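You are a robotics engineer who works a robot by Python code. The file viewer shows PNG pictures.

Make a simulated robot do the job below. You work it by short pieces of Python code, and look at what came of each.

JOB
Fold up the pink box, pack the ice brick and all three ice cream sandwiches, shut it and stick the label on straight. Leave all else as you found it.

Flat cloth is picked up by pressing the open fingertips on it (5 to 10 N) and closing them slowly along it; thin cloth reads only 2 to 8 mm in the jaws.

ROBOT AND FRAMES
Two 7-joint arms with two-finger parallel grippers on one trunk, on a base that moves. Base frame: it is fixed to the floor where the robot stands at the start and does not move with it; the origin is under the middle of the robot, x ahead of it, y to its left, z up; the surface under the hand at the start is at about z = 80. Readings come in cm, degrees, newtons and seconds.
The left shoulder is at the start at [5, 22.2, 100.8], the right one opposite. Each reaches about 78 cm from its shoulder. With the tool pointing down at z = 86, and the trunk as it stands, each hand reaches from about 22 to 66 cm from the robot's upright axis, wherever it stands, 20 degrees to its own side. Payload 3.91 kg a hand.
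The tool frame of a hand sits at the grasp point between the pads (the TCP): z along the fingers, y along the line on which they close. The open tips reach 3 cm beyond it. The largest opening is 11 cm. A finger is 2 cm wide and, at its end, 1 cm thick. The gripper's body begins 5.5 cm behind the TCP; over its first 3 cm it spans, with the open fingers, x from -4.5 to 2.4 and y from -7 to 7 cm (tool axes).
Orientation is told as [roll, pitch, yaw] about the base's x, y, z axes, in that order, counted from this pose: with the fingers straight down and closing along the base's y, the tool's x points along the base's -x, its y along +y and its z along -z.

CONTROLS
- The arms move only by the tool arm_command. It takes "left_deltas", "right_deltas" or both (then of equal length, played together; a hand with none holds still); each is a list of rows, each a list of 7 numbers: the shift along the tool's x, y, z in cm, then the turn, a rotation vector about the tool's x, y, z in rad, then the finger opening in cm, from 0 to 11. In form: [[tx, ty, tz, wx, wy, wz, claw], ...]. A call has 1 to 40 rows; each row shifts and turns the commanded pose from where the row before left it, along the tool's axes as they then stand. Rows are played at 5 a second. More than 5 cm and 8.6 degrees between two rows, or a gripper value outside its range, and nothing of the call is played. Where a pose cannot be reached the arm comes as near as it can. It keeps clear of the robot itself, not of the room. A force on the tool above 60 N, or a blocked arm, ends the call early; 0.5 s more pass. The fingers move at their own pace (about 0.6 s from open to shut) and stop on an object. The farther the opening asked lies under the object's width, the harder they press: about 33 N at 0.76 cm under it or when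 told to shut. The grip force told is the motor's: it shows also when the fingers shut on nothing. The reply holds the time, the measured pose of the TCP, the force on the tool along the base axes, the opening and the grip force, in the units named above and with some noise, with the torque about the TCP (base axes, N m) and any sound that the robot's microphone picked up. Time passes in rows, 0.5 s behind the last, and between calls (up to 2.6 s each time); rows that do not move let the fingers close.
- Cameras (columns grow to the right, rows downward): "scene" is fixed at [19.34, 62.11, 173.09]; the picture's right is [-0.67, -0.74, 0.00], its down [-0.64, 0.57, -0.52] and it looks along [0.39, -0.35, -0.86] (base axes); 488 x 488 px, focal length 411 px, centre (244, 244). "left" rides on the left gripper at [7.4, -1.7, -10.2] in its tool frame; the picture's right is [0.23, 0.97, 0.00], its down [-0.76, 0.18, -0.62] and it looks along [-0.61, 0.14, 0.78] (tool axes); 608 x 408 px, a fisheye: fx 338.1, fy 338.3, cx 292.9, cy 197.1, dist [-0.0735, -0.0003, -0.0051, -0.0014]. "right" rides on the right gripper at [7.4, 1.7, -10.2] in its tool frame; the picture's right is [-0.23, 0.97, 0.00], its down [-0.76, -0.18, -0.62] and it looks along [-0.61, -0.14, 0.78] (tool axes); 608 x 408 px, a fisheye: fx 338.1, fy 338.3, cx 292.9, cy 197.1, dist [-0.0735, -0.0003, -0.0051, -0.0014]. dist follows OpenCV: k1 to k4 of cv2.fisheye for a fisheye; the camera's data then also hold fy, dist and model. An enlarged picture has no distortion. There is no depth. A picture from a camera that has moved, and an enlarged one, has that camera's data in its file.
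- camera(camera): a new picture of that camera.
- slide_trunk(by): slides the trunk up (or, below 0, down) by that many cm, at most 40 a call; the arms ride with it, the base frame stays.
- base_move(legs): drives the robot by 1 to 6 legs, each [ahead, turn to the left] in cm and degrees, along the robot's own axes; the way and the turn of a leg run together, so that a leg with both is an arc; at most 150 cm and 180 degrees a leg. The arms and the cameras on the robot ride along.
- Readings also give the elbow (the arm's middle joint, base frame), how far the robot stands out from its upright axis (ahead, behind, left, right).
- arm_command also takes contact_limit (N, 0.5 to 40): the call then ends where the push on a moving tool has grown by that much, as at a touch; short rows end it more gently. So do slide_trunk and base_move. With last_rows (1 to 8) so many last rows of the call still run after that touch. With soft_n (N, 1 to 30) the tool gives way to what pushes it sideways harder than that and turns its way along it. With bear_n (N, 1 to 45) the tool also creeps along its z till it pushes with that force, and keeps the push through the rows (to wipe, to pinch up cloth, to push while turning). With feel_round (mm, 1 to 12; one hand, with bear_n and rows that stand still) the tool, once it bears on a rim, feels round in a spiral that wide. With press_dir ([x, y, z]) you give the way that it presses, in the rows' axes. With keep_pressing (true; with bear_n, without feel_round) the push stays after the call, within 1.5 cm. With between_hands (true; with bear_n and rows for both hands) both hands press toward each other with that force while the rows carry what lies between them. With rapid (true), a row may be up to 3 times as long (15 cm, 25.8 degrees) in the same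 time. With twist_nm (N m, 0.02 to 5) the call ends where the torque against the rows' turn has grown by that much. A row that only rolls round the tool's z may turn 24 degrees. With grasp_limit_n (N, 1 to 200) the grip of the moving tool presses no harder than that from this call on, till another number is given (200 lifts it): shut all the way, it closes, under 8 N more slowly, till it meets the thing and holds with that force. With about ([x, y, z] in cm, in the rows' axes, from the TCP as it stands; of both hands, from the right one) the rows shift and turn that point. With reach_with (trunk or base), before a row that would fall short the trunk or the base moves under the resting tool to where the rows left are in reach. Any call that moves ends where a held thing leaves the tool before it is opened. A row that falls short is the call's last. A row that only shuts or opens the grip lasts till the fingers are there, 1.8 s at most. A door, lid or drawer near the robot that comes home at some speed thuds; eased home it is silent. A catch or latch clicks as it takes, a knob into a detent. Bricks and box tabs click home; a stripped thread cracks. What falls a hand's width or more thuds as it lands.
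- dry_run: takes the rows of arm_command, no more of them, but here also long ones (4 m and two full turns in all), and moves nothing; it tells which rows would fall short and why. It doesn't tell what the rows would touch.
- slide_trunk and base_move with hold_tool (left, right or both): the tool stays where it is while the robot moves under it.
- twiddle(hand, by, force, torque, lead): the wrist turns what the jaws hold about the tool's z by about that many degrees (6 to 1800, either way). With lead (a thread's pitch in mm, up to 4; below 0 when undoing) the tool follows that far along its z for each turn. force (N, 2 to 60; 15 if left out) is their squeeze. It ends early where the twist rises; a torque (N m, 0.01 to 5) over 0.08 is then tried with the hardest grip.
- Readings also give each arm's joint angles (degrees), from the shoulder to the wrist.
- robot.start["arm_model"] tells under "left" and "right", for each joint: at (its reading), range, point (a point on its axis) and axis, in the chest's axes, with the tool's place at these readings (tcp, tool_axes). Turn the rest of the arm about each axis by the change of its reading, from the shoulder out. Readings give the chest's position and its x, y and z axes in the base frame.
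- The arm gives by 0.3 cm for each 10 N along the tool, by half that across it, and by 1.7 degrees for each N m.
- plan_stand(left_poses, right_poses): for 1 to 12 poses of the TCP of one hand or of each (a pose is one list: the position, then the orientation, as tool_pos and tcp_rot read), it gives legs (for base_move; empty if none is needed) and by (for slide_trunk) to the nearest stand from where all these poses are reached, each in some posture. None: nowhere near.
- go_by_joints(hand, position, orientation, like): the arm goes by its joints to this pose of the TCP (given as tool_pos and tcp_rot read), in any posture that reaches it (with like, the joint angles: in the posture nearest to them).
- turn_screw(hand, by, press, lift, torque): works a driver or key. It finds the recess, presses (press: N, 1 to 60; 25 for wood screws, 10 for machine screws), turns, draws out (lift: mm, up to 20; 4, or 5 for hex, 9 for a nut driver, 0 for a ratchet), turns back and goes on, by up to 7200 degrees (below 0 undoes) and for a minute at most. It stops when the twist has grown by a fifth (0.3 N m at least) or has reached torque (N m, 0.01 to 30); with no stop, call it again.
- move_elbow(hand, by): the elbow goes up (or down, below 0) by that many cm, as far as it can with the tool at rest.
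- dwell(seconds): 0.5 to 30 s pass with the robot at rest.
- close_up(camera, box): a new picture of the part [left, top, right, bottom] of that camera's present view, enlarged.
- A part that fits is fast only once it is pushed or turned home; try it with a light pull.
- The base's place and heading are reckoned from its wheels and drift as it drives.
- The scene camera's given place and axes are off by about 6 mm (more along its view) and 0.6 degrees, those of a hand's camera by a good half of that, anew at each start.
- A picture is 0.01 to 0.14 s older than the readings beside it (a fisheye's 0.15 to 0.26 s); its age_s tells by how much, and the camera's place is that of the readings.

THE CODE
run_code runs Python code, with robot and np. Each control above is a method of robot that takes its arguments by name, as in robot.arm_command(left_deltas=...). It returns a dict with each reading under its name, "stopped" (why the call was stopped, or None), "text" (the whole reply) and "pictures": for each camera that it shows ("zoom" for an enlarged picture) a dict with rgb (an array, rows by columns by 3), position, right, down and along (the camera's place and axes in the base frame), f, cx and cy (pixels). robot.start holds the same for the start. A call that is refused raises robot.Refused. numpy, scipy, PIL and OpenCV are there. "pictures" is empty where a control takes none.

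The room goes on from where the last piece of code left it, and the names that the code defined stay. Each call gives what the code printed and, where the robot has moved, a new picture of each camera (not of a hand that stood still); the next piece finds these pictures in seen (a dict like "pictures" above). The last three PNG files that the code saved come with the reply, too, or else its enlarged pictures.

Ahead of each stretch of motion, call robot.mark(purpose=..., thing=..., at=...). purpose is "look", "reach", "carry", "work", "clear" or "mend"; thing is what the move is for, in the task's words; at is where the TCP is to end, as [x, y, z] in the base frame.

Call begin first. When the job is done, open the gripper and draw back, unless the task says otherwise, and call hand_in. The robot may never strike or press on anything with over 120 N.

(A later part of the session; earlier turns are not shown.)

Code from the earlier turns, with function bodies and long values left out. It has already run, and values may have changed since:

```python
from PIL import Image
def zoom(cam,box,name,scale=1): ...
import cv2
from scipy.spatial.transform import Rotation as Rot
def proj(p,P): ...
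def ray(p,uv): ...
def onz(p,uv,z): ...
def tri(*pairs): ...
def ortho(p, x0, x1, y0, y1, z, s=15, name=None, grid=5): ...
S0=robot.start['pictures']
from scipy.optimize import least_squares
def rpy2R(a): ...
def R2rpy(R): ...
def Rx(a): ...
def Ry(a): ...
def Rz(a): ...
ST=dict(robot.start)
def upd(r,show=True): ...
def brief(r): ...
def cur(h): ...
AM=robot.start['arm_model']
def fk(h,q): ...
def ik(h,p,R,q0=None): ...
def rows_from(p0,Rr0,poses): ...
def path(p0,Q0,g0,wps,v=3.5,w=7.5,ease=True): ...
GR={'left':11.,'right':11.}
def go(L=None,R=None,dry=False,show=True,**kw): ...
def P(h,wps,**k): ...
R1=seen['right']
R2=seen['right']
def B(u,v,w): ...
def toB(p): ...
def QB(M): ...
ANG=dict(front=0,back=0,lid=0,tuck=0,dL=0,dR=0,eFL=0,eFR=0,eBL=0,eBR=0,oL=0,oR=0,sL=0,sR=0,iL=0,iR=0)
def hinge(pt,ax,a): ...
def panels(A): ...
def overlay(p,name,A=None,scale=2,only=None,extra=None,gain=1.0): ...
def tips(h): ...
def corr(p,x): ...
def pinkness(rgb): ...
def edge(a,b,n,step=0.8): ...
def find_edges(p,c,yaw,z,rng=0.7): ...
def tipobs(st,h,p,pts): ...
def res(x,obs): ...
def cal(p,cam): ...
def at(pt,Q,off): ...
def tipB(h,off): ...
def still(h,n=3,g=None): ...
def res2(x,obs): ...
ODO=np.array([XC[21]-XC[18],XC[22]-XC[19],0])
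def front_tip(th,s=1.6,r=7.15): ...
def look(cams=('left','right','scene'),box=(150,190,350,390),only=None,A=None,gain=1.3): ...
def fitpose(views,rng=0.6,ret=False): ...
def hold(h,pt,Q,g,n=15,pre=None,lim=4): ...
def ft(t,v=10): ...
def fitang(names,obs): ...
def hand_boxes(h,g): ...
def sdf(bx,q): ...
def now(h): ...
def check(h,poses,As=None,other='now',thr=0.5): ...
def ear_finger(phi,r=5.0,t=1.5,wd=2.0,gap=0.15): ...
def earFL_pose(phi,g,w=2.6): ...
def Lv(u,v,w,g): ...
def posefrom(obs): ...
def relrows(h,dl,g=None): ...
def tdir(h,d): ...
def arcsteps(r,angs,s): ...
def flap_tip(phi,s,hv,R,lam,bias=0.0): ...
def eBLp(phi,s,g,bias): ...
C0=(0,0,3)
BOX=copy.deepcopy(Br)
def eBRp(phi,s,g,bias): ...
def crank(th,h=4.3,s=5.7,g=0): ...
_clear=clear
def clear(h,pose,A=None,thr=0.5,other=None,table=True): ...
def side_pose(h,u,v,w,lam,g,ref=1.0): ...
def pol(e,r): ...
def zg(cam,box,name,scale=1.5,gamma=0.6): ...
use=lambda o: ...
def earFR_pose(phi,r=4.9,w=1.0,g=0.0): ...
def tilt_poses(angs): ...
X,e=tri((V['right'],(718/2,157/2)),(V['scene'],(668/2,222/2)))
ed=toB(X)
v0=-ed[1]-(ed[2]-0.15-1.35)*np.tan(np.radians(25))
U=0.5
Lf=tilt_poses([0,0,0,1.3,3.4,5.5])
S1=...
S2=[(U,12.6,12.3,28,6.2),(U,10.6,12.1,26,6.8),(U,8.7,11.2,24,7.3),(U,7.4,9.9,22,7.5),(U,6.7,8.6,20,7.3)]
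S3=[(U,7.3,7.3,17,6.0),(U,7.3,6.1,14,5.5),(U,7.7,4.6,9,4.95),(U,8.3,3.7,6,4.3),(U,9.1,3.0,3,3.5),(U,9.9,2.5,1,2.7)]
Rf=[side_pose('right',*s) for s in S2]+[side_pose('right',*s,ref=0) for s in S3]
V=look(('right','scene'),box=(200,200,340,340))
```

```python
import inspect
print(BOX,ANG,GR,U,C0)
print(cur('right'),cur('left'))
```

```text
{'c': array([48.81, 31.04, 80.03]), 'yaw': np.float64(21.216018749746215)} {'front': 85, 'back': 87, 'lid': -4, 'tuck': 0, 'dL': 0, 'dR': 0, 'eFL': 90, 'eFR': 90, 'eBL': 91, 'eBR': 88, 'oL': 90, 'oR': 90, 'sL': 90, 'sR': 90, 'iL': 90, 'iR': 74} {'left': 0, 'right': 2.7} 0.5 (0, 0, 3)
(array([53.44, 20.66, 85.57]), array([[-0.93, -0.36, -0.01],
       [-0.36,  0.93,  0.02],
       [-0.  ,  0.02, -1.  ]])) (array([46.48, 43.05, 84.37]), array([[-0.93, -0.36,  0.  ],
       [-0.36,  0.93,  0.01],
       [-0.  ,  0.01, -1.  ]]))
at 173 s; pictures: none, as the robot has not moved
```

```python
QV=QB(np.eye(3))
robot.mark(purpose='work',thing='pink box right side wall',at=[float(x) for x in at((U,-11.9,2),QV,C0)])
rows=[(11.45,2.3,2.0),(11.65,2.2,1.4),(11.85,2.1,0.9),(11.9,2.05,0.4)]+[(11.9,2,0)]*4
r=go(R=[(at((U,-v,w),QV,C0),QV,g) for v,w,g in rows])
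print(tipB('right',C0))
```

```text
t: 174.3 | left_tool_pos: [46.48, 43.05, 84.37] | left_tcp_rot: [0.4, -0.2, 21.4] | left_force: [-1.1, 4.2, 10.7] | left_mean force: [-1.01, 4.15, 11.01] | left_moment: [0.08, 0.09, -0.06] | left_gripper_width: 0.91 | left_grasp_force: 32.8 | right_tool_pos: [53.57, 20.1, 85.72] | right_tcp_rot: [-0.2, -0.4, 21.2] | right_force: [0.7, -3.0, 12.3] | right_mean force: [1.02, -3.06, 12.16] | right_moment: [-0.06, -0.09, 0.05] | right_gripper_width: 0.86 | right_grasp_force: 33.1 | right joints allow a turn about the tool's z of: [290.0, -50.0]
[  0.5  -11.93   2.69]
at 174 s; pictures: scene, right
```

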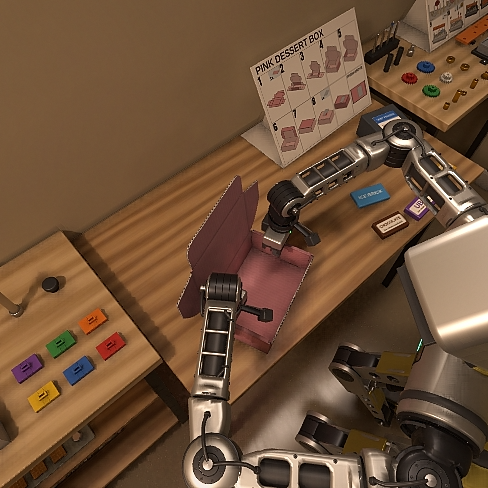

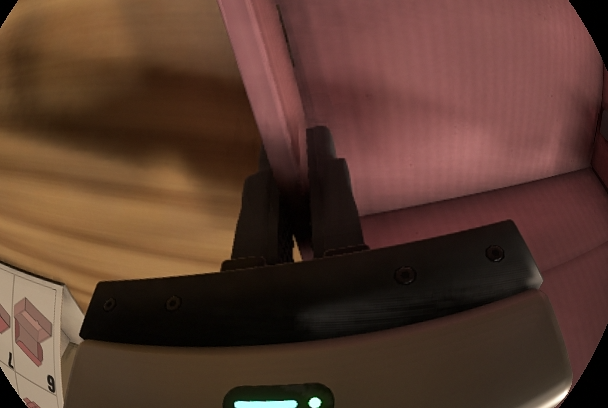

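```python
r=upd(robot.arm_command(right_deltas=relrows('right',[(0,0,0)]*3+[(0,0,-0.25)]*3+[(0,0,0)]*3,0),grasp_limit_n=6)); GR['right']=0
print(tipB('right',C0))
```

```text
t: 176.2 | left_tool_pos: [46.48, 43.05, 84.37] | left_tcp_rot: [0.2, -0.2, 21.4] | left_force: [-2.4, 3.7, 11.8] | left_mean force: [-1.98, 3.54, 10.86] | left_moment: [0.04, 0.05, 0.02] | left_gripper_width: 0.91 | left_grasp_force: 33.2 | right_tool_pos: [53.56, 20.12, 84.72] | right_tcp_rot: [-0.3, -0.3, 21.3] | right_force: [2.3, 0.0, 6.9] | right_mean force: [2.02, -0.34, 7.96] | right_moment: [-0.03, 0.02, 0.05] | right_gripper_width: 0.97 | right_grasp_force: 7.2 | right joints allow a turn about the tool's z of: [290.0, -50.0] | heard: click, click
[  0.49 -11.91   1.69]
at 176 s; pictures: scene, right
```

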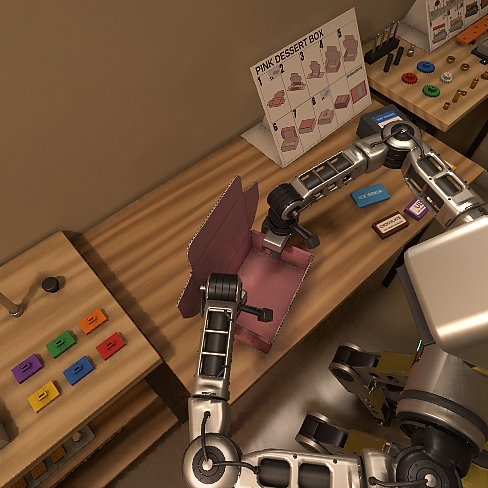

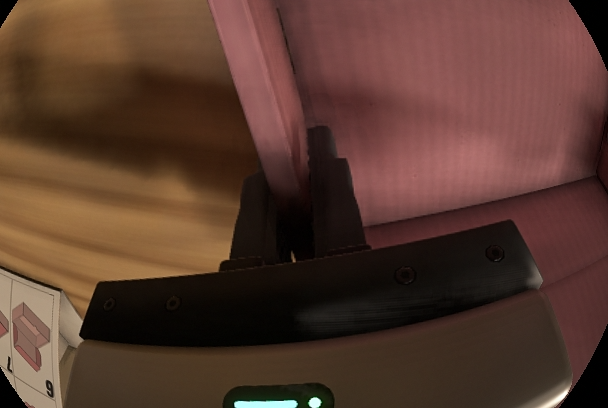

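```python
ANG['iR']=90
a=zg('scene',[245,5,385,170],'card.png',2,0.8)
b=zg('scene',[335,160,455,260],'items.png',2,0.8)
print(a['rgb'].shape,b['rgb'].shape)
print(ST['text'])
```

```text
(488, 488, 3) (488, 488, 3)
t: 176.2
left_tool_pos: [46.48, 43.05, 84.37]
left_tcp_rot: [0.2, -0.2, 21.4]
left_force: [-2.4, 3.7, 11.8]
left_mean force: [-1.98, 3.54, 10.86]
left_moment: [0.04, 0.05, 0.02]
left_gripper_width: 0.91
left_grasp_force: 33.2
left_joint angles: [82.4, 28.8, -84.2, 94.5, 83.2, -92.9, 68.6]
left_elbow: [25.73, 62.89, 102.45]
right_tool_pos: [53.56, 20.12, 84.72]
right_tcp_rot: [-0.3, -0.3, 21.3]
right_force: [2.3, 0.0, 6.9]
right_mean force: [2.02, -0.34, 7.96]
right_moment: [-0.03, 0.02, 0.05]
right_gripper_width: 0.97
right_grasp_force: 7.2
right_joint angles: [93.6, 37.1, -98.3, 99.3, -88.4, 83.7, -121.3]
right_elbow: [46.65, -8.11, 107.15]
right joints allow a turn about the tool's z of: [290.0, -50.0]
trunk travel left (down, up): [-29.9, 18.4]
robot x, y, heading: [6.03, 19.9, 18.0]
stands out: [50.2, 29.3, 41.0, 45.0]
chest position: [6.09, 19.76, 105.61]
chest axes: [[0.9511, 0.309, 0.0013], [-0.309, 0.9511, -0.0003], [-0.0013, -0.0001, 1.0]]
heard: click, click
at 176 s; pictures: card.png, items.png
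```

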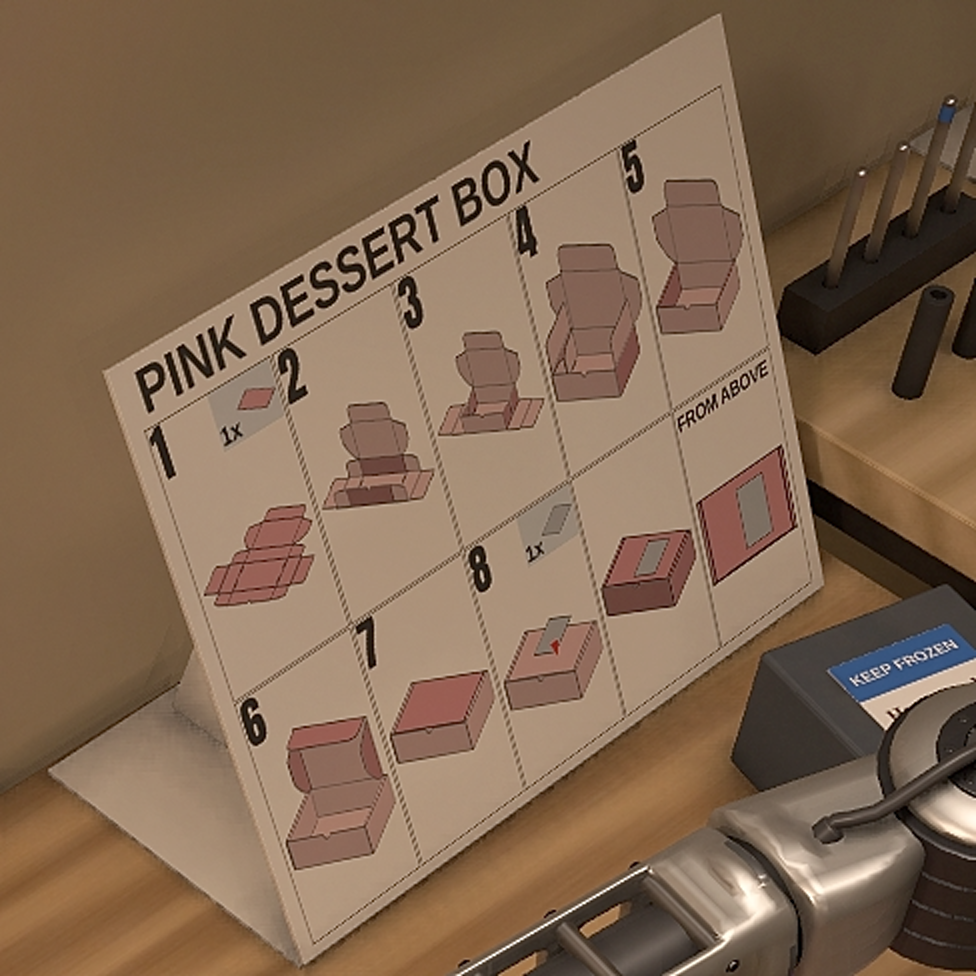

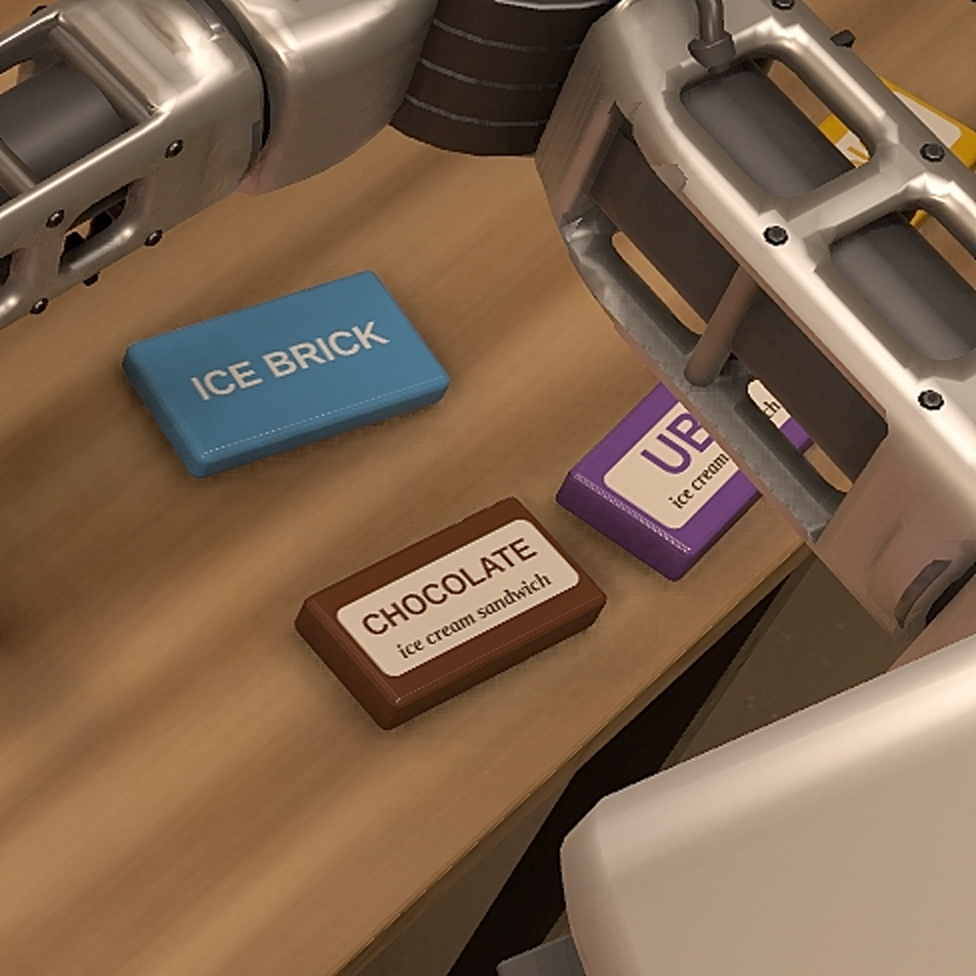

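```python
def fitbox(obs,x0):
    # obs: (view,px,(sx,sy,top)) ; x=[cx,cy,yaw,L,W,H], long axis = local y
    def pts(x,c): return np.array([x[0],x[1],80.0])+Rz(x[2])@np.array([c[0]*x[4]/2,c[1]*x[3]/2,c[2]*x[5]])
    def f(x):
        r=[]
        for p,uv,c in obs:
            o,d=ray(p,uv); e=pts(x,c)-o; r+=list(e-d*(e@d))
        return np.array(r)
    s=least_squares(f,x0); print(s.x.round(2),'res',abs(s.fun).max().round(2)); return s.x
h=lambda x,y:(x/2,y/2)
ice=fitbox([(b,h(126,345),(1,1,1)),(b,h(374,268),(1,-1,1)),(b,h(451,376),(-1,-1,1)),(b,h(199,465),(-1,1,1)),(b,h(121,366),(1,1,0)),(b,h(195,481),(-1,1,0)),(b,h(446,398),(-1,-1,0))],[50,-13,-20,10,6.5,2])
cho=fitbox([(b,h(303,599),(1,1,1)),(b,h(513,495),(1,-1,1)),(b,h(609,592),(-1,-1,1)),(b,h(393,706),(-1,1,1)),(b,h(294,627),(1,1,0)),(b,h(384,732),(-1,1,0)),(b,h(602,623),(-1,-1,0))],[40,-9,-10,9,5,2])
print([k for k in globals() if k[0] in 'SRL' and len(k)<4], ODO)
print(S0.keys(), type(R1))
s0=cal(S0['scene'],'scene')
Image.fromarray(cv2.resize(S0['scene']['rgb'][80:280,300:488],None,fx=5,fy=5,interpolation=cv2.INTER_CUBIC)).save('s0.png')
Image.fromarray(cv2.resize(R1['rgb'],None,fx=1.7,fy=1.7,interpolation=cv2.INTER_CUBIC)).save('r1.png')
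Image.fromarray(cv2.resize(R2['rgb'],None,fx=1.7,fy=1.7,interpolation=cv2.INTER_CUBIC)).save('r2.png')
```

```text
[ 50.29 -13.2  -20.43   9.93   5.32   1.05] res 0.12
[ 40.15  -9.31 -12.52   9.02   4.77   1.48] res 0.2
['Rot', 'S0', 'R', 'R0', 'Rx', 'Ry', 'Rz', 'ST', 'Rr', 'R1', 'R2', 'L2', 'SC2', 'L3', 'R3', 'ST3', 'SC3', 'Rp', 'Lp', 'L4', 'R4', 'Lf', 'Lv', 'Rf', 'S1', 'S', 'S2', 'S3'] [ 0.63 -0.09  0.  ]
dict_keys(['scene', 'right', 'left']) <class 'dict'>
at 176 s; pictures: s0.png, r1.png, r2.png
```

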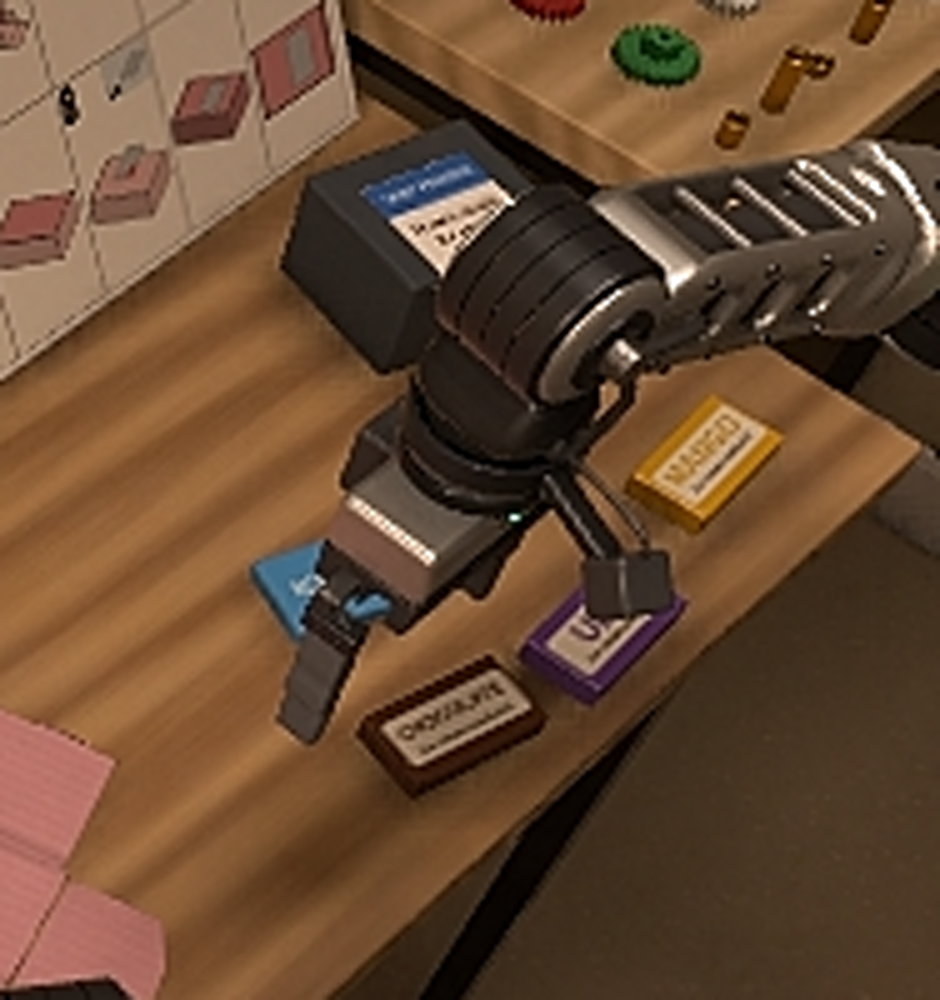

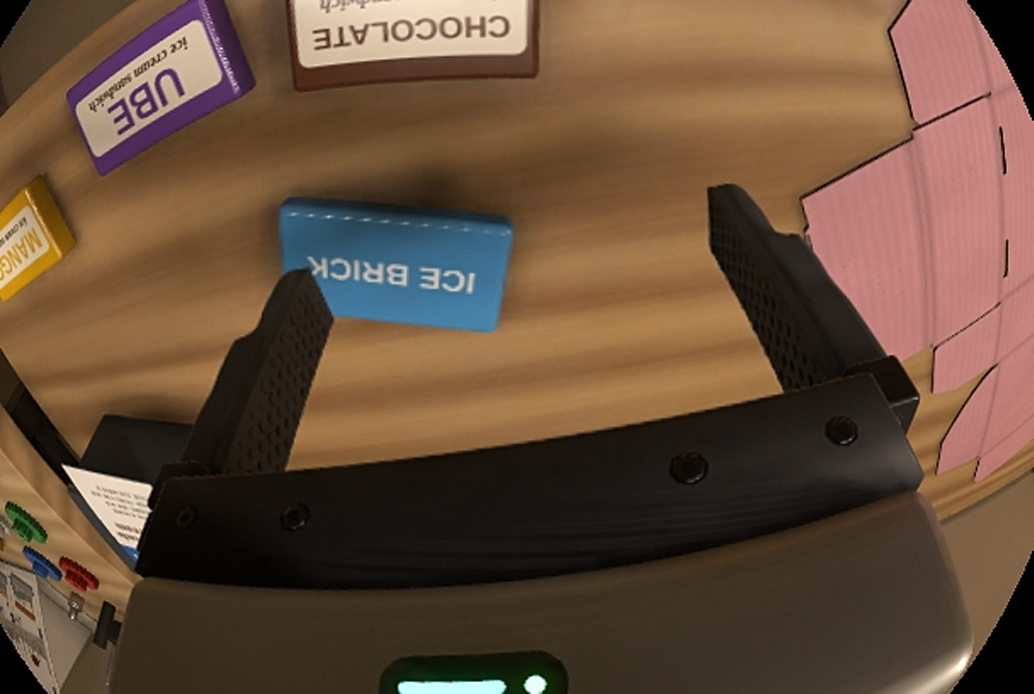

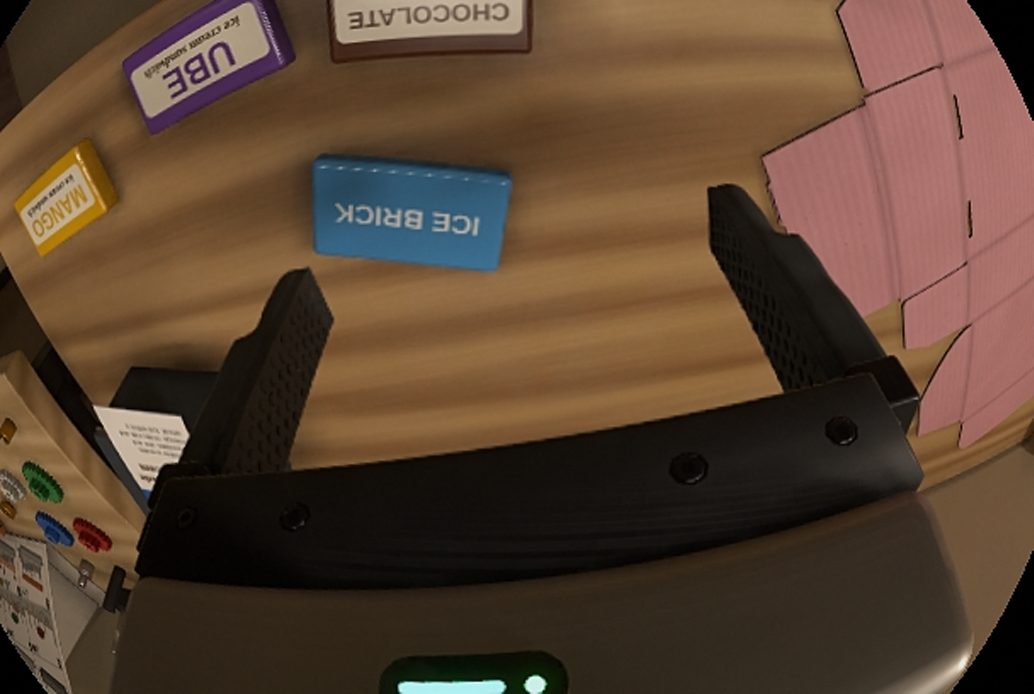

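```python
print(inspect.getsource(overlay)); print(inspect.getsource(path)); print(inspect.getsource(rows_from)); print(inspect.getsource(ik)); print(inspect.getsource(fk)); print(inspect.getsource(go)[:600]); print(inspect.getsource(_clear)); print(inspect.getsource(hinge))
V=look(cams=('scene',),box=(160,165,350,355))
sc=zg('scene',[160,165,350,355],'sc.png',2,0.7)
```

```text
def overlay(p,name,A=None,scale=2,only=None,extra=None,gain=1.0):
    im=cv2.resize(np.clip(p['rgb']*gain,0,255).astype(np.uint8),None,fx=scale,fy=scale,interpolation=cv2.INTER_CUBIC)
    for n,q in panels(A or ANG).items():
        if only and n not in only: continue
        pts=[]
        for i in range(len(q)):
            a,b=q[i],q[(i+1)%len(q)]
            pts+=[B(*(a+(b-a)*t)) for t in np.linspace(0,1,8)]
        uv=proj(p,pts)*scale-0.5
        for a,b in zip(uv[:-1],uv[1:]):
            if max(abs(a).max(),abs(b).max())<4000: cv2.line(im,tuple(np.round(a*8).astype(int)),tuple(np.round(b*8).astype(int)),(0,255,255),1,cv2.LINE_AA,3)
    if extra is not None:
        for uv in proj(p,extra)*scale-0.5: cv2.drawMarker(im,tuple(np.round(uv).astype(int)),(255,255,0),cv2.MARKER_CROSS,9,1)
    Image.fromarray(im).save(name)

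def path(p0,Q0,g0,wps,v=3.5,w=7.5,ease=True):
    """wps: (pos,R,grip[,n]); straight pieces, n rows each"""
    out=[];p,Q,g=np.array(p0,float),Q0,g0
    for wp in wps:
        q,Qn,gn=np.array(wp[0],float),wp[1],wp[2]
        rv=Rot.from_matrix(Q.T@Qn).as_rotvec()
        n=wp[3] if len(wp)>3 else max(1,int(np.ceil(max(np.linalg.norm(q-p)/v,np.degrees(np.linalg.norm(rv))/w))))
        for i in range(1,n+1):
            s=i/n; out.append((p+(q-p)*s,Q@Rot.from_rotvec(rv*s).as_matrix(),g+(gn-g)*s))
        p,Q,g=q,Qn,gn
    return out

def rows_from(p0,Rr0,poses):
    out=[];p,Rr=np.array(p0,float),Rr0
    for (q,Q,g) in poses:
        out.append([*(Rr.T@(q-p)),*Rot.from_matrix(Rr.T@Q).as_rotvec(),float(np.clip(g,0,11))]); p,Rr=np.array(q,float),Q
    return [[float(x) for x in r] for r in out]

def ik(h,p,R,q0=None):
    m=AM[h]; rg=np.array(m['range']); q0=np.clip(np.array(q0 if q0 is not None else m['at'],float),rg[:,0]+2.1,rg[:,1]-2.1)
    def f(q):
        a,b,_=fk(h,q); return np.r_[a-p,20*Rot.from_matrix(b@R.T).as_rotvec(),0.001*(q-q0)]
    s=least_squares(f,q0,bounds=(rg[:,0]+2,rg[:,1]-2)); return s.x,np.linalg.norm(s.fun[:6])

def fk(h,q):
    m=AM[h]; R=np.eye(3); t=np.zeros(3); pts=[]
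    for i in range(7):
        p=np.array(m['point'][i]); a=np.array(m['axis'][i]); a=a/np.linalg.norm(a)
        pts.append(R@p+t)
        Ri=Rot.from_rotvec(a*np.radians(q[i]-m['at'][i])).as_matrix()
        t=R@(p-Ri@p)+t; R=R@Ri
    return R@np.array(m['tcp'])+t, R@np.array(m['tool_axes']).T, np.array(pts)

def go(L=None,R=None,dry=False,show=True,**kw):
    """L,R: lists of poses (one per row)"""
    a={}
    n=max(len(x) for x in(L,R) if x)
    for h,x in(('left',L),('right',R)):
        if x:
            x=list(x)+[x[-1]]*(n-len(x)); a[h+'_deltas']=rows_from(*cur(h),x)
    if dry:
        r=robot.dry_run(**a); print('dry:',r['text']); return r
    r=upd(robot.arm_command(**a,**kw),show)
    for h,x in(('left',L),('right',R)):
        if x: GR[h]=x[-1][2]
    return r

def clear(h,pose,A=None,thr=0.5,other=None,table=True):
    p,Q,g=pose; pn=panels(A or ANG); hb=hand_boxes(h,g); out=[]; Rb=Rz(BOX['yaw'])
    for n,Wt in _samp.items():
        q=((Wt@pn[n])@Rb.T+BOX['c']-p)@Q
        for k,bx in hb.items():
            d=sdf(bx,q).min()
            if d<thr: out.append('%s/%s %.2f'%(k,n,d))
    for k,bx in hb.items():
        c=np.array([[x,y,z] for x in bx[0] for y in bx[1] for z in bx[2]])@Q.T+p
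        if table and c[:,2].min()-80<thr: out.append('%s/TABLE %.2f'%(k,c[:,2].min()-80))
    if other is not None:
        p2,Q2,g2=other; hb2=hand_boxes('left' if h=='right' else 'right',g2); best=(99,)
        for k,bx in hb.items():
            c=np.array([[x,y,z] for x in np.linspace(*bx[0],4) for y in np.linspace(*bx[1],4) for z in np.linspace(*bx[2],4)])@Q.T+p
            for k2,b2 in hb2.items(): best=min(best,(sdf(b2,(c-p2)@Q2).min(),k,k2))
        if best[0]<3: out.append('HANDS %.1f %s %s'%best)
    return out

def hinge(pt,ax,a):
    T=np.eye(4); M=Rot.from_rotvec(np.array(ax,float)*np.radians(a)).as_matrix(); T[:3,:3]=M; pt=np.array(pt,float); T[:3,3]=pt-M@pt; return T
at 176 s; pictures: scene.png, sc.png
```

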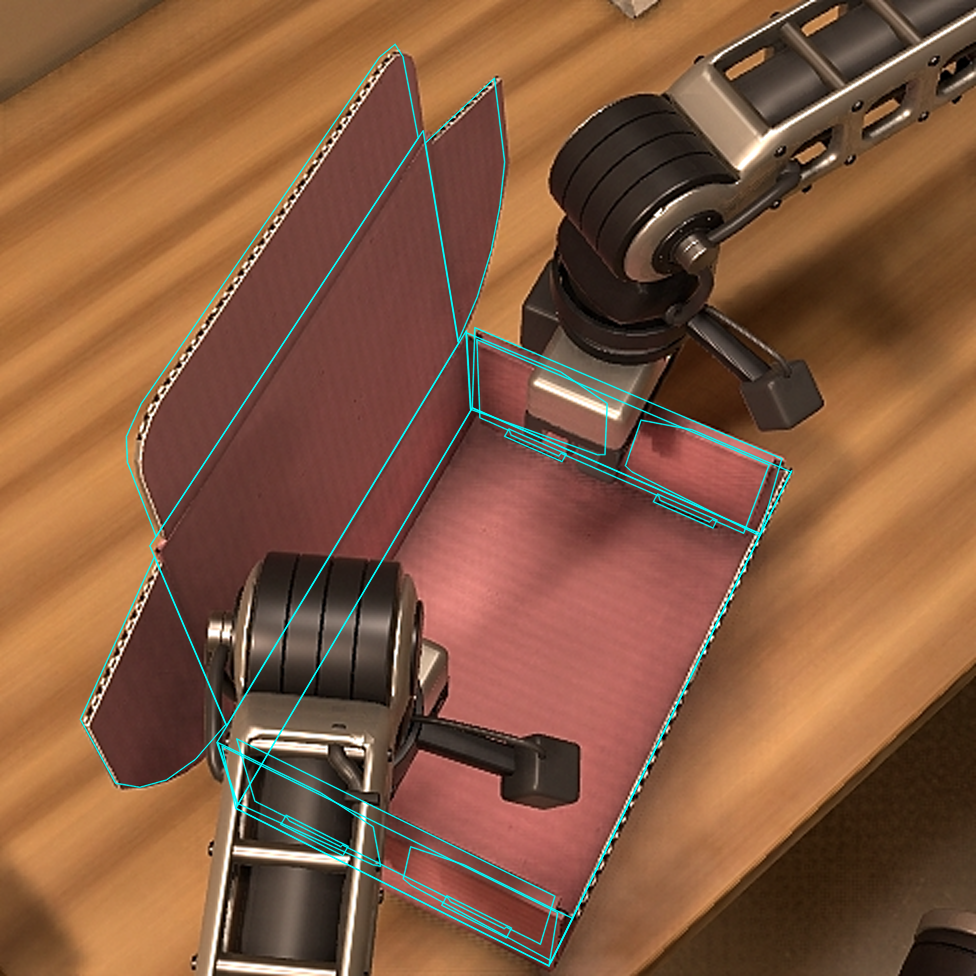

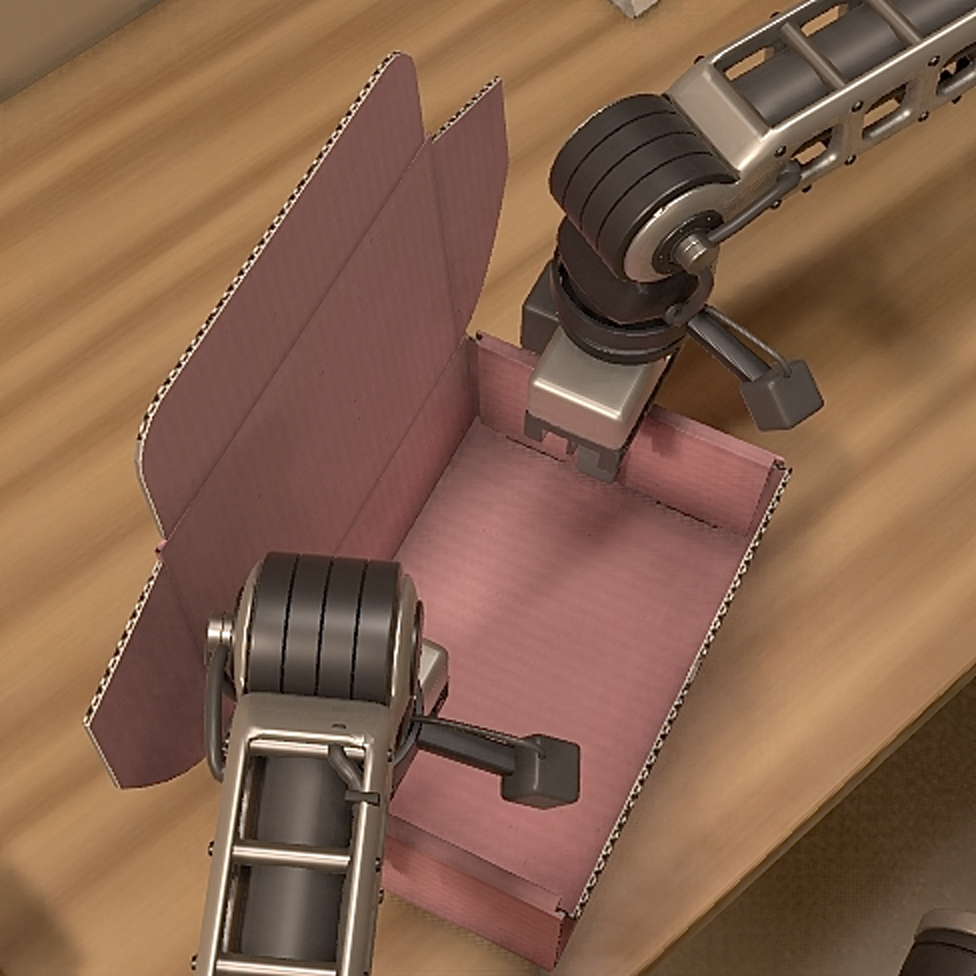

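```python
ANG.update(back=87.5,lid=-3.5,front=86)
def lidframe(A=None):
    A=A or ANG; b_=np.radians(A['back']); th=np.radians(A['back']+A['lid'])
    H=np.array([8+7.2*np.cos(b_),0,0.2+7.2*np.sin(b_)])
    return H,np.array([np.cos(th),0,np.sin(th)]),np.array([-np.sin(th),0,np.cos(th)])
vh=np.array([0,1.,0])
def frame(z,x):
    z=z/np.linalg.norm(z); x=x-z*(x@z); x/=np.linalg.norm(x); return Rz(BOX['yaw'])@np.c_[x,np.cross(z,x),z]
def dust(h,al,g,a=4.3,s=9.3,lam=20,back=0,nrm=0):
    sg=1 if h=='left' else -1; H,sh,dh=lidframe(); r_=np.radians(al); l=np.radians(lam)
    e=np.cos(r_)*sg*vh+np.sin(r_)*dh; n=-np.cos(r_)*dh+np.sin(r_)*sg*vh
    z=-(np.cos(l)*sh+np.sin(l)*e); Q=frame(z,sg*e)
    tip=H+11.15*sg*vh+s*sh+a*e-back*z+nrm*n
    return (at(tip,Q,C0),Q,g)
def chest(): return np.array(ST['chest position'],float),np.array(ST['chest axes'],float).T
def iktraj(h,poses,every=3):
    c,Rc=chest(); q=np.array(ST[h+'_joint angles'],float)
    for i,(p,Q,g) in enumerate(poses):
        q,e=ik(h,Rc.T@(p-c),Rc.T@Q,q)
        if i%every==0 or i==len(poses)-1 or e>0.3: print(i,q.round(0),round(e,2),'elbow',(Rc@fk(h,q)[2][3]+c).round(0))
    return q
print(AM['left']['range'],AM['right']['range'])
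for al in(0,45,90,105,115,122):
    A=dict(ANG,dL=al,dR=al); l=dust('left',al,0.5); r=dust('right',al,0.5)
    print(al,R2rpy(l[1]).round(0),R2rpy(r[1]).round(0),[x for x in clear('left',l,A,0.8,r) if '/dL' not in x],[x for x in clear('right',r,A,0.8) if '/dR' not in x])
iktraj('left',[dust('left',al,0.5) for al in range(0,121,15)],1)
iktraj('right',[dust('right',al,0.5) for al in range(0,121,15)],1)
```

```text
[[-66.0, 170.0], [-23.0, 147.0], [-147.0, 147.0], [2.0, 144.0], [-164.0, 164.0], [-115.0, 115.0], [-172.0, 172.0]] [[-66.0, 170.0], [-23.0, 147.0], [-147.0, 147.0], [2.0, 144.0], [-164.0, 164.0], [-115.0, 115.0], [-172.0, 172.0]]
0 [ -6. -20. -67.] [ -6.  20. -71.] [] []
45 [ -4. -16. -22.] [  -4.   16. -115.] [] []
90 [  0. -14.  21.] [   0.   14. -159.] [] []
105 [  2. -14.  36.] [   2.   14. -173.] [] []
115 [  3. -15.  45.] [  3.  15. 177.] ['HANDS -0.0 j6 j6'] []
122 [  3. -15.  52.] [  3.  15. 170.] ['HANDS -1.2 j6 j6'] []
0 [  89.   30.  -65.   69.   99. -104.  -43.] 0.0 elbow [ 25.  63. 106.]
1 [  89.   34.  -65.   79.   98. -100.  -23.] 0.0 elbow [ 24.  65. 106.]
2 [ 89.  36. -65.  87.  95. -98.  -4.] 0.0 elbow [ 23.  65. 106.]
3 [ 90.  36. -67.  93.  91. -97.  16.] 0.0 elbow [ 23.  65. 107.]
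4 [ 92.  34. -68.  96.  88. -99.  35.] 0.0 elbow [ 24.  65. 107.]
5 [  94.   31.  -70.   97.   85. -101.   53.] 0.0 elbow [ 25.  64. 108.]
6 [  95.   26.  -72.   95.   83. -105.   70.] 0.0 elbow [ 27.  62. 109.]
7 [  97.   21.  -74.   91.   82. -109.   85.] 0.0 elbow [ 28.  59. 109.]
8 [  98.   15.  -76.   84.   81. -112.   98.] 0.0 elbow [ 30.  57. 110.]
0 [103.  31. -92.  58. -62.  97. -62.] 0.0 elbow [ 46.  -5. 112.]
1 [105.  37. -93.  70. -64.  91. -42.] 0.0 elbow [ 46.  -8. 112.]
2 [108.  41. -95.  80. -67.  86. -22.] 0.0 elbow [ 45. -10. 113.]
3 [111.  42. -97.  87. -70.  82.  -2.] 0.0 elbow [ 44. -11. 114.]
4 [113.  41. -99.  93. -74.  81.  18.] 0.0 elbow [ 44. -10. 115.]
5 [ 116.   39. -101.   95.  -77.   81.   38.] 0.0 elbow [ 44.  -9. 116.]
6 [ 118.   34. -104.   95.  -78.   83.   56.] 0.0 elbow [ 44.  -7. 117.]
7 [ 119.   28. -106.   93.  -78.   85.   73.] 0.0 elbow [ 44.  -4. 118.]
8 [ 120.   22. -108.   88.  -77.   89.   87.] 0.0 elbow [ 44.  -1. 119.]
at 176 s; pictures: none, as the robot has not moved
```

```python
from scipy.interpolate import PchipInterpolator, CubicSpline
from scipy.spatial.transform import RotationSpline
def smooth(h,wps,start=None,v=4.2,w=7.8,n=None,ease=0.5):
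    """flowing path through waypoints (pos,R,g)"""
    W=[start or now(h)]+list(wps)
    d=[max(np.linalg.norm(b[0]-a[0])/v,np.degrees(np.linalg.norm(Rot.from_matrix(a[1].T@b[1]).as_rotvec()))/w,0.3) for a,b in zip(W[:-1],W[1:])]
    t=np.r_[0,np.cumsum(d)]
    pc=PchipInterpolator(t,np.array([x[0] for x in W])); gc=PchipInterpolator(t,[x[2] for x in W])
    def Qf(tt):
        i=min(np.searchsorted(t,tt,side='right')-1,len(d)-1); s=(tt-t[i])/d[i]
        return W[i][1]@Rot.from_rotvec(Rot.from_matrix(W[i][1].T@W[i+1][1]).as_rotvec()*s).as_matrix()
    m=n or int(np.ceil(t[-1]))
    while True:
        x=np.arange(1,m+1)/m; x=x+ease*0.5*(x**3-x**4)*2   # slows at the end
        out=[(pc(tt),Qf(tt),float(gc(tt))) for tt in np.minimum(x,1)*t[-1]]
        rr=np.array(rows_from(W[0][0],W[0][1],out))
        if (np.linalg.norm(rr[:,:3],axis=1).max()<4.9 and np.degrees(np.linalg.norm(rr[:,3:6],axis=1)).max()<8.5): return out
        m+=1
def DP(h,al,g,**k): return dust(h,al,g,**{**dict(a=4.5,s=9.6,lam=12),**k})
for al in(0,45,90,105,116):
    A=dict(ANG,dL=al,dR=al); l=DP('left',al,0.5); r=DP('right',al,0.5)
    print(al,[x for x in clear('left',l,A,0.8,r) if '/dL' not in x],[x for x in clear('right',r,A,0.8) if '/dR' not in x])
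def yawQ(y): return QB(Rz(y))
def TP(u,v,w,y,g): Q=yawQ(y); return (at((u,v,w),Q,C0),Q,g)
GR['left']=0.9;GR['right']=0.9
wl=[TP(2.2,12.0,1.6,0,2.6),TP(2.0,12.1,9.5,-3,3),TP(3.0,16.5,17.5,-40,4),DP('left',0,4,back=6.0,a=6.0),DP('left',0,4,back=2.5,a=5)]
wr=[TP(0.5,-11.9,2.0,0,2.6),TP(0.5,-12,9.5,-3,3),TP(2.0,-16.5,18.5,-40,4),DP('right',0,4,back=6.0,a=6.0),DP('right',0,4,back=2.5,a=5)]
pl=smooth('left',wl);pr=smooth('right',wr); n=max(len(pl),len(pr)); pl=smooth('left',wl,n=n);pr=smooth('right',wr,n=n); print(len(pl),len(pr))
check('left',pl,other=pr,thr=0.8); check('right',pr,other=pl,thr=0.8)
go(L=pl,R=pr,dry=True);
```

```text
0 [] []
45 [] []
90 [] []
105 [] []
116 ['bump/tuck 0.40', 'HANDS 2.1 j6 j6'] []
15 15
0 [ 2.2 12.   6.8] 2.8  []
1 [ 2.  12.1 11.7] 3.0  []
2 [ 2.  12.3 14.3] 3.2  []
3 [ 2.1 13.2 16.3] 3.5  []
4 [ 2.4 14.4 18. ] 3.7  []
5 [ 2.7 15.6 19.5] 3.9  []
6 [ 3.1 16.6 20.7] 4.0  []
7 [ 3.9 17.4 21.9] 4.0  []
8 [ 5.2 18.1 23.1] 4.0  []
9 [ 6.7 18.6 24.1] 4.0  []
10 [ 8.2 18.9 24.9] 4.0  []
11 [ 9.3 19.1 25.4] 4.0  []
12 [10.  19.1 25.7] 4.0  []
13 [10.2 18.6 25. ] 4.0  []
14 [ 9.9 17.3 22.3] 4.0  []
0 [  0.5 -11.9   7.3] 2.8  []
1 [  0.5 -12.   12. ] 3.0  []
2 [  0.5 -12.4  14.7] 3.2  []
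3 [  0.7 -13.5  17.1] 3.5  []
4 [  1.  -14.8  19. ] 3.8  []
5 [  1.5 -16.   20.6] 4.0  []
6 [  2.3 -16.6  21.8] 4.0  []
7 [  3.6 -17.1  22.8] 4.0  []
8 [  5.2 -17.7  23.7] 4.0  []
9 [  7.  -18.3  24.5] 4.0  []
10 [  8.5 -18.8  25.1] 4.0  []
11 [  9.6 -19.   25.5] 4.0  []
12 [ 10.1 -19.1  25.7] 4.0  []
13 [ 10.2 -18.6  25. ] 4.0  []
14 [  9.9 -17.3  22.3] 4.0  []
dry: every row is in reach
at 176 s; pictures: scene
```

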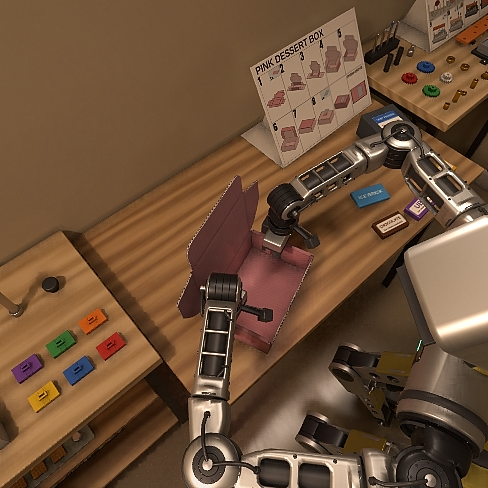

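```python
robot.mark(purpose='clear',thing='pink box side walls',at=[float(x) for x in TP(0.5,-12,9.5,0,3)[0]])
l=[TP(2.2,12.05,1.4,0,3),TP(2.2,12.0,1.6,0,3),TP(2.2,12.0,2.5,0,3),TP(2.15,12.0,5,0,3),TP(2.1,12.05,8,-1,3),TP(2.0,12.1,10,-3,3)]
r_=[TP(0.5,-11.9,1.7,0,3),TP(0.5,-11.9,1.9,0,3),TP(0.5,-11.9,2.8,0,3),TP(0.5,-11.9,5,0,3),TP(0.5,-11.95,8,-1,3),TP(0.5,-12,10,-3,3)]
r=go(L=l,R=r_,grasp_limit_n=18)
a=zg('left',[130,0,430,260],'l.png',1.6); b_=zg('right',[170,0,470,260],'r.png',1.6); sc=zg('scene',[200,215,330,360],'sc.png',2,0.7)
```

```text
t: 178.8 | left_tool_pos: [46.62, 43.01, 92.52] | left_tcp_rot: [-0.1, 0.2, 18.1] | left_force: [-0.3, -0.1, 0.6] | left_moment: [0.02, 0.02, 0.01] | left_gripper_width: 2.98 | left_grasp_force: 0.1 | right_tool_pos: [53.64, 20.05, 92.78] | right_tcp_rot: [0.1, 0.4, 18.1] | right_force: [0.5, 0.5, 0.7] | right_moment: [0.03, 0.01, -0.02] | right_gripper_width: 3.03 | right_grasp_force: 0.1 | left joints allow a turn about the tool's z of: [230.0, -100.0] | right joints allow a turn about the tool's z of: [310.0, -50.0]
at 179 s; pictures: scene, right, left, l.png, r.png, sc.png
```

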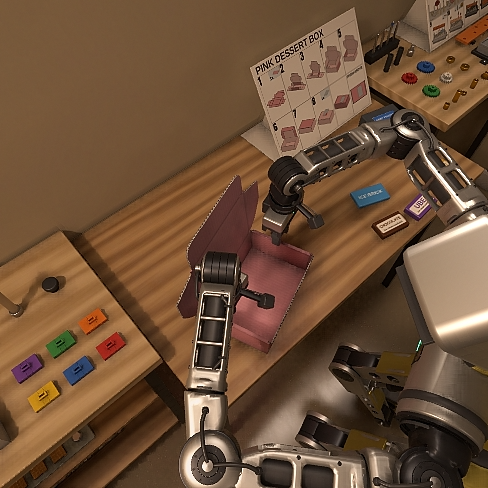

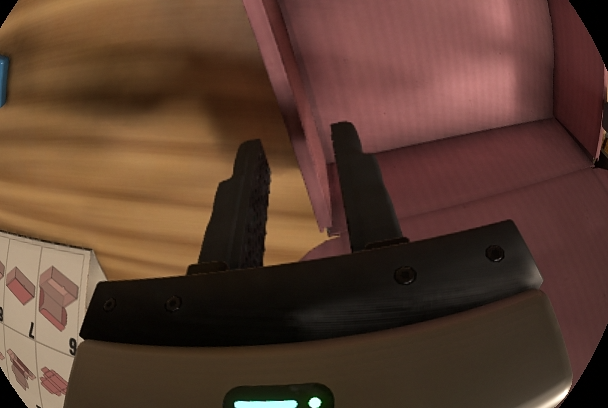

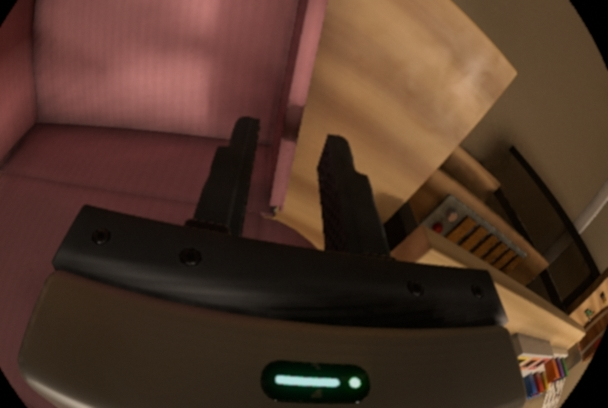

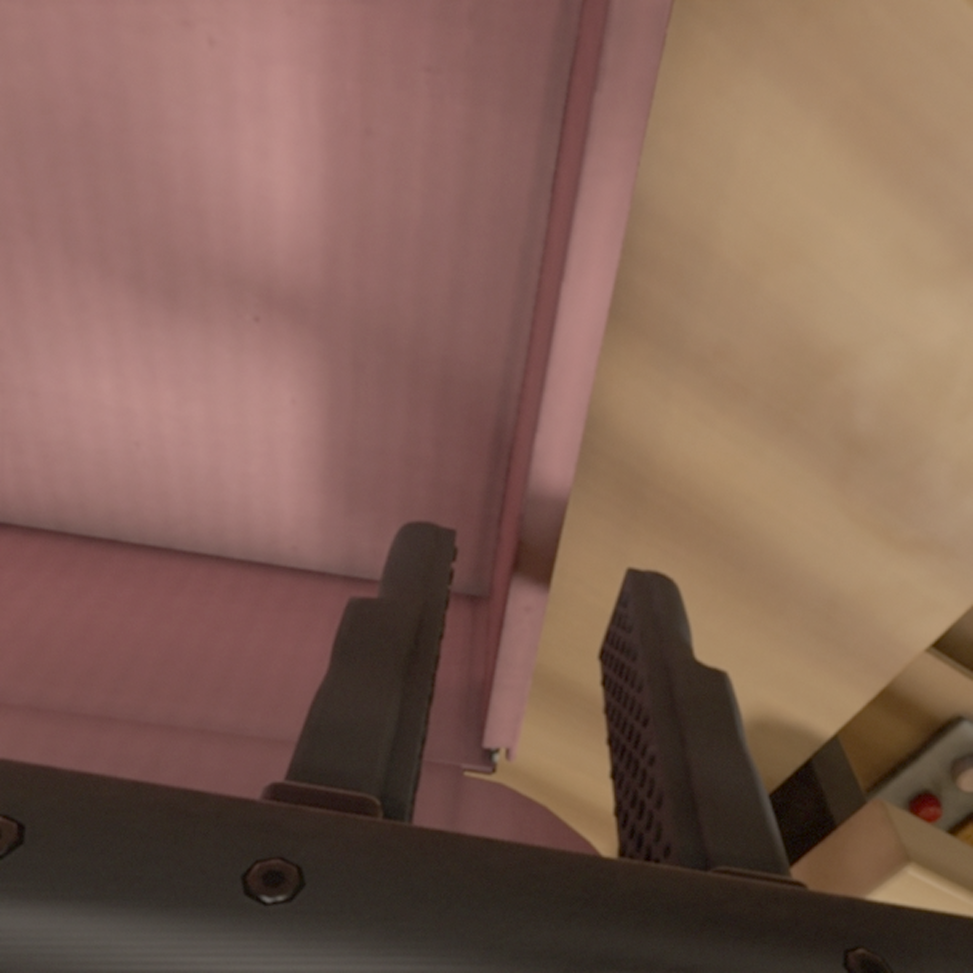

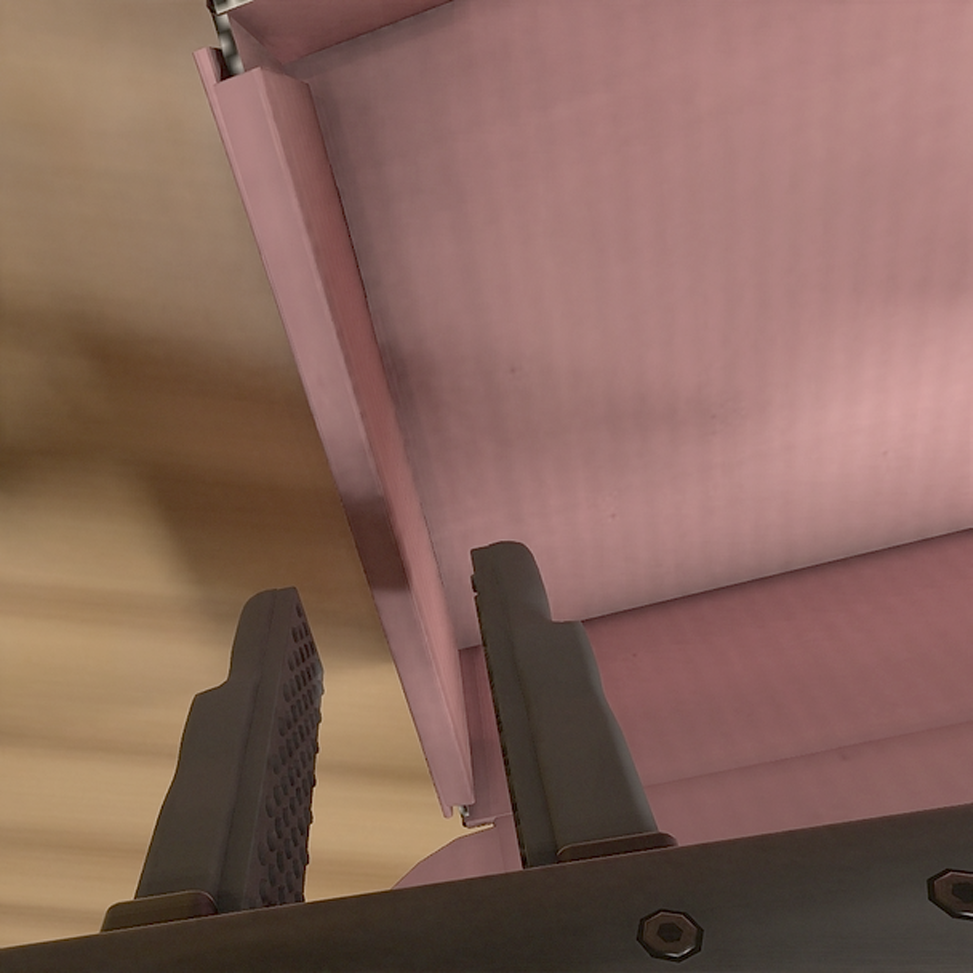

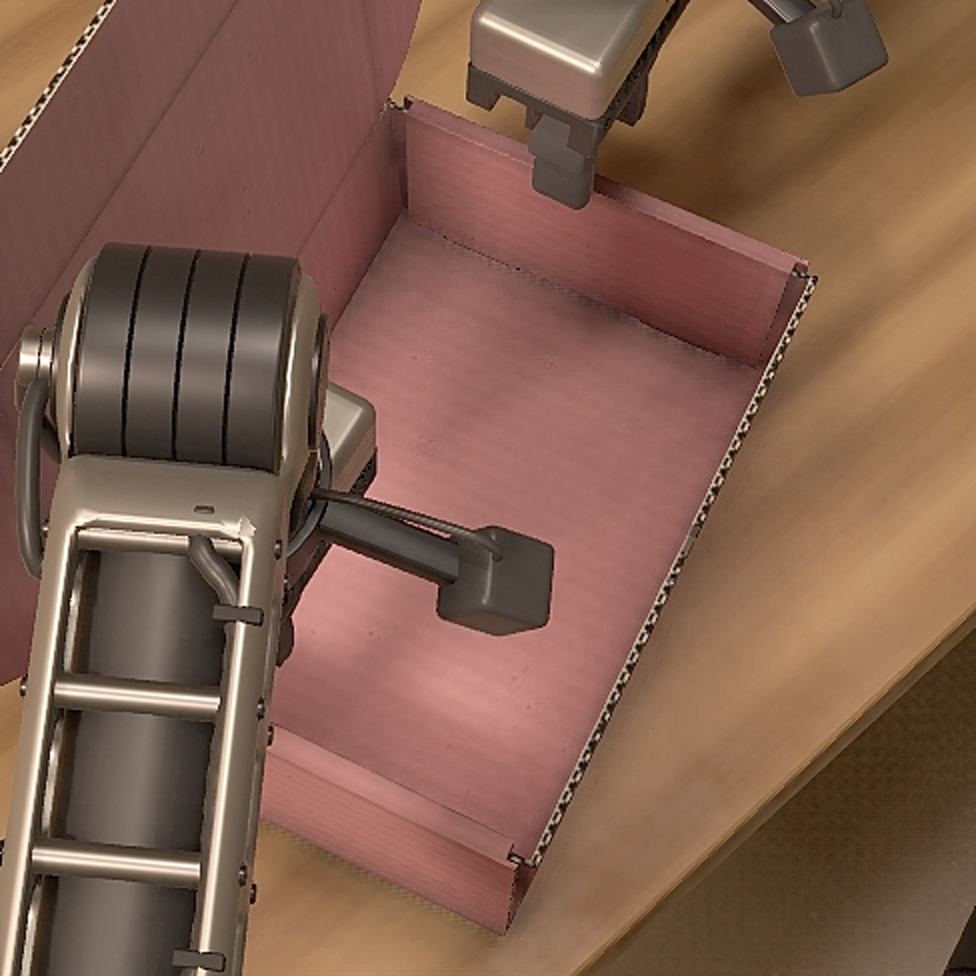

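```python
wl=[TP(3.0,16.5,17.5,-40,4),DP('left',0,4,back=5.5,a=6.0),DP('left',0,4,back=2.5,a=5)]
wr=[TP(2.0,-16.5,18.5,-40,4),DP('right',0,4,back=5.5,a=6.0),DP('right',0,4,back=2.5,a=5)]
pl=smooth('left',wl);pr=smooth('right',wr); n=max(len(pl),len(pr)); pl=smooth('left',wl,n=n);pr=smooth('right',wr,n=n)
bad=[(i,clear('left',a_,None,0.7,b_),clear('right',b_,None,0.7)) for i,(a_,b_) in enumerate(zip(pl,pr))]; bad=[x for x in bad if x[1] or x[2]]; print(n,bad)
if not bad:
    robot.mark(purpose='reach',thing='pink box lid side flaps',at=[float(x) for x in DP('right',0,0)[0]])
    r=go(L=pl,R=pr)
    V=look(box=(150,165,350,365))
```

```text
13 []
t: 182.6 | left_tool_pos: [51.52, 50.75, 102.3] | left_tcp_rot: [-6.4, -11.6, -67.4] | left_force: [-0.9, 1.1, 0.1] | left_moment: [-0.03, -0.01, 0.04] | left_gripper_width: 3.94 | left_grasp_force: 0.2 | right_tool_pos: [64.09, 18.37, 102.2] | right_tcp_rot: [-6.3, 12.0, -69.7] | right_force: [-0.4, 0.2, 0.6] | right_moment: [0.02, -0.02, -0.01] | right_gripper_width: 3.95 | right_grasp_force: 0.1 | left joints allow a turn about the tool's z of: [120.0, -220.0] | right joints allow a turn about the tool's z of: [240.0, -110.0]
at 183 s; pictures: scene, right, left, left.png, right.png, scene.png
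```

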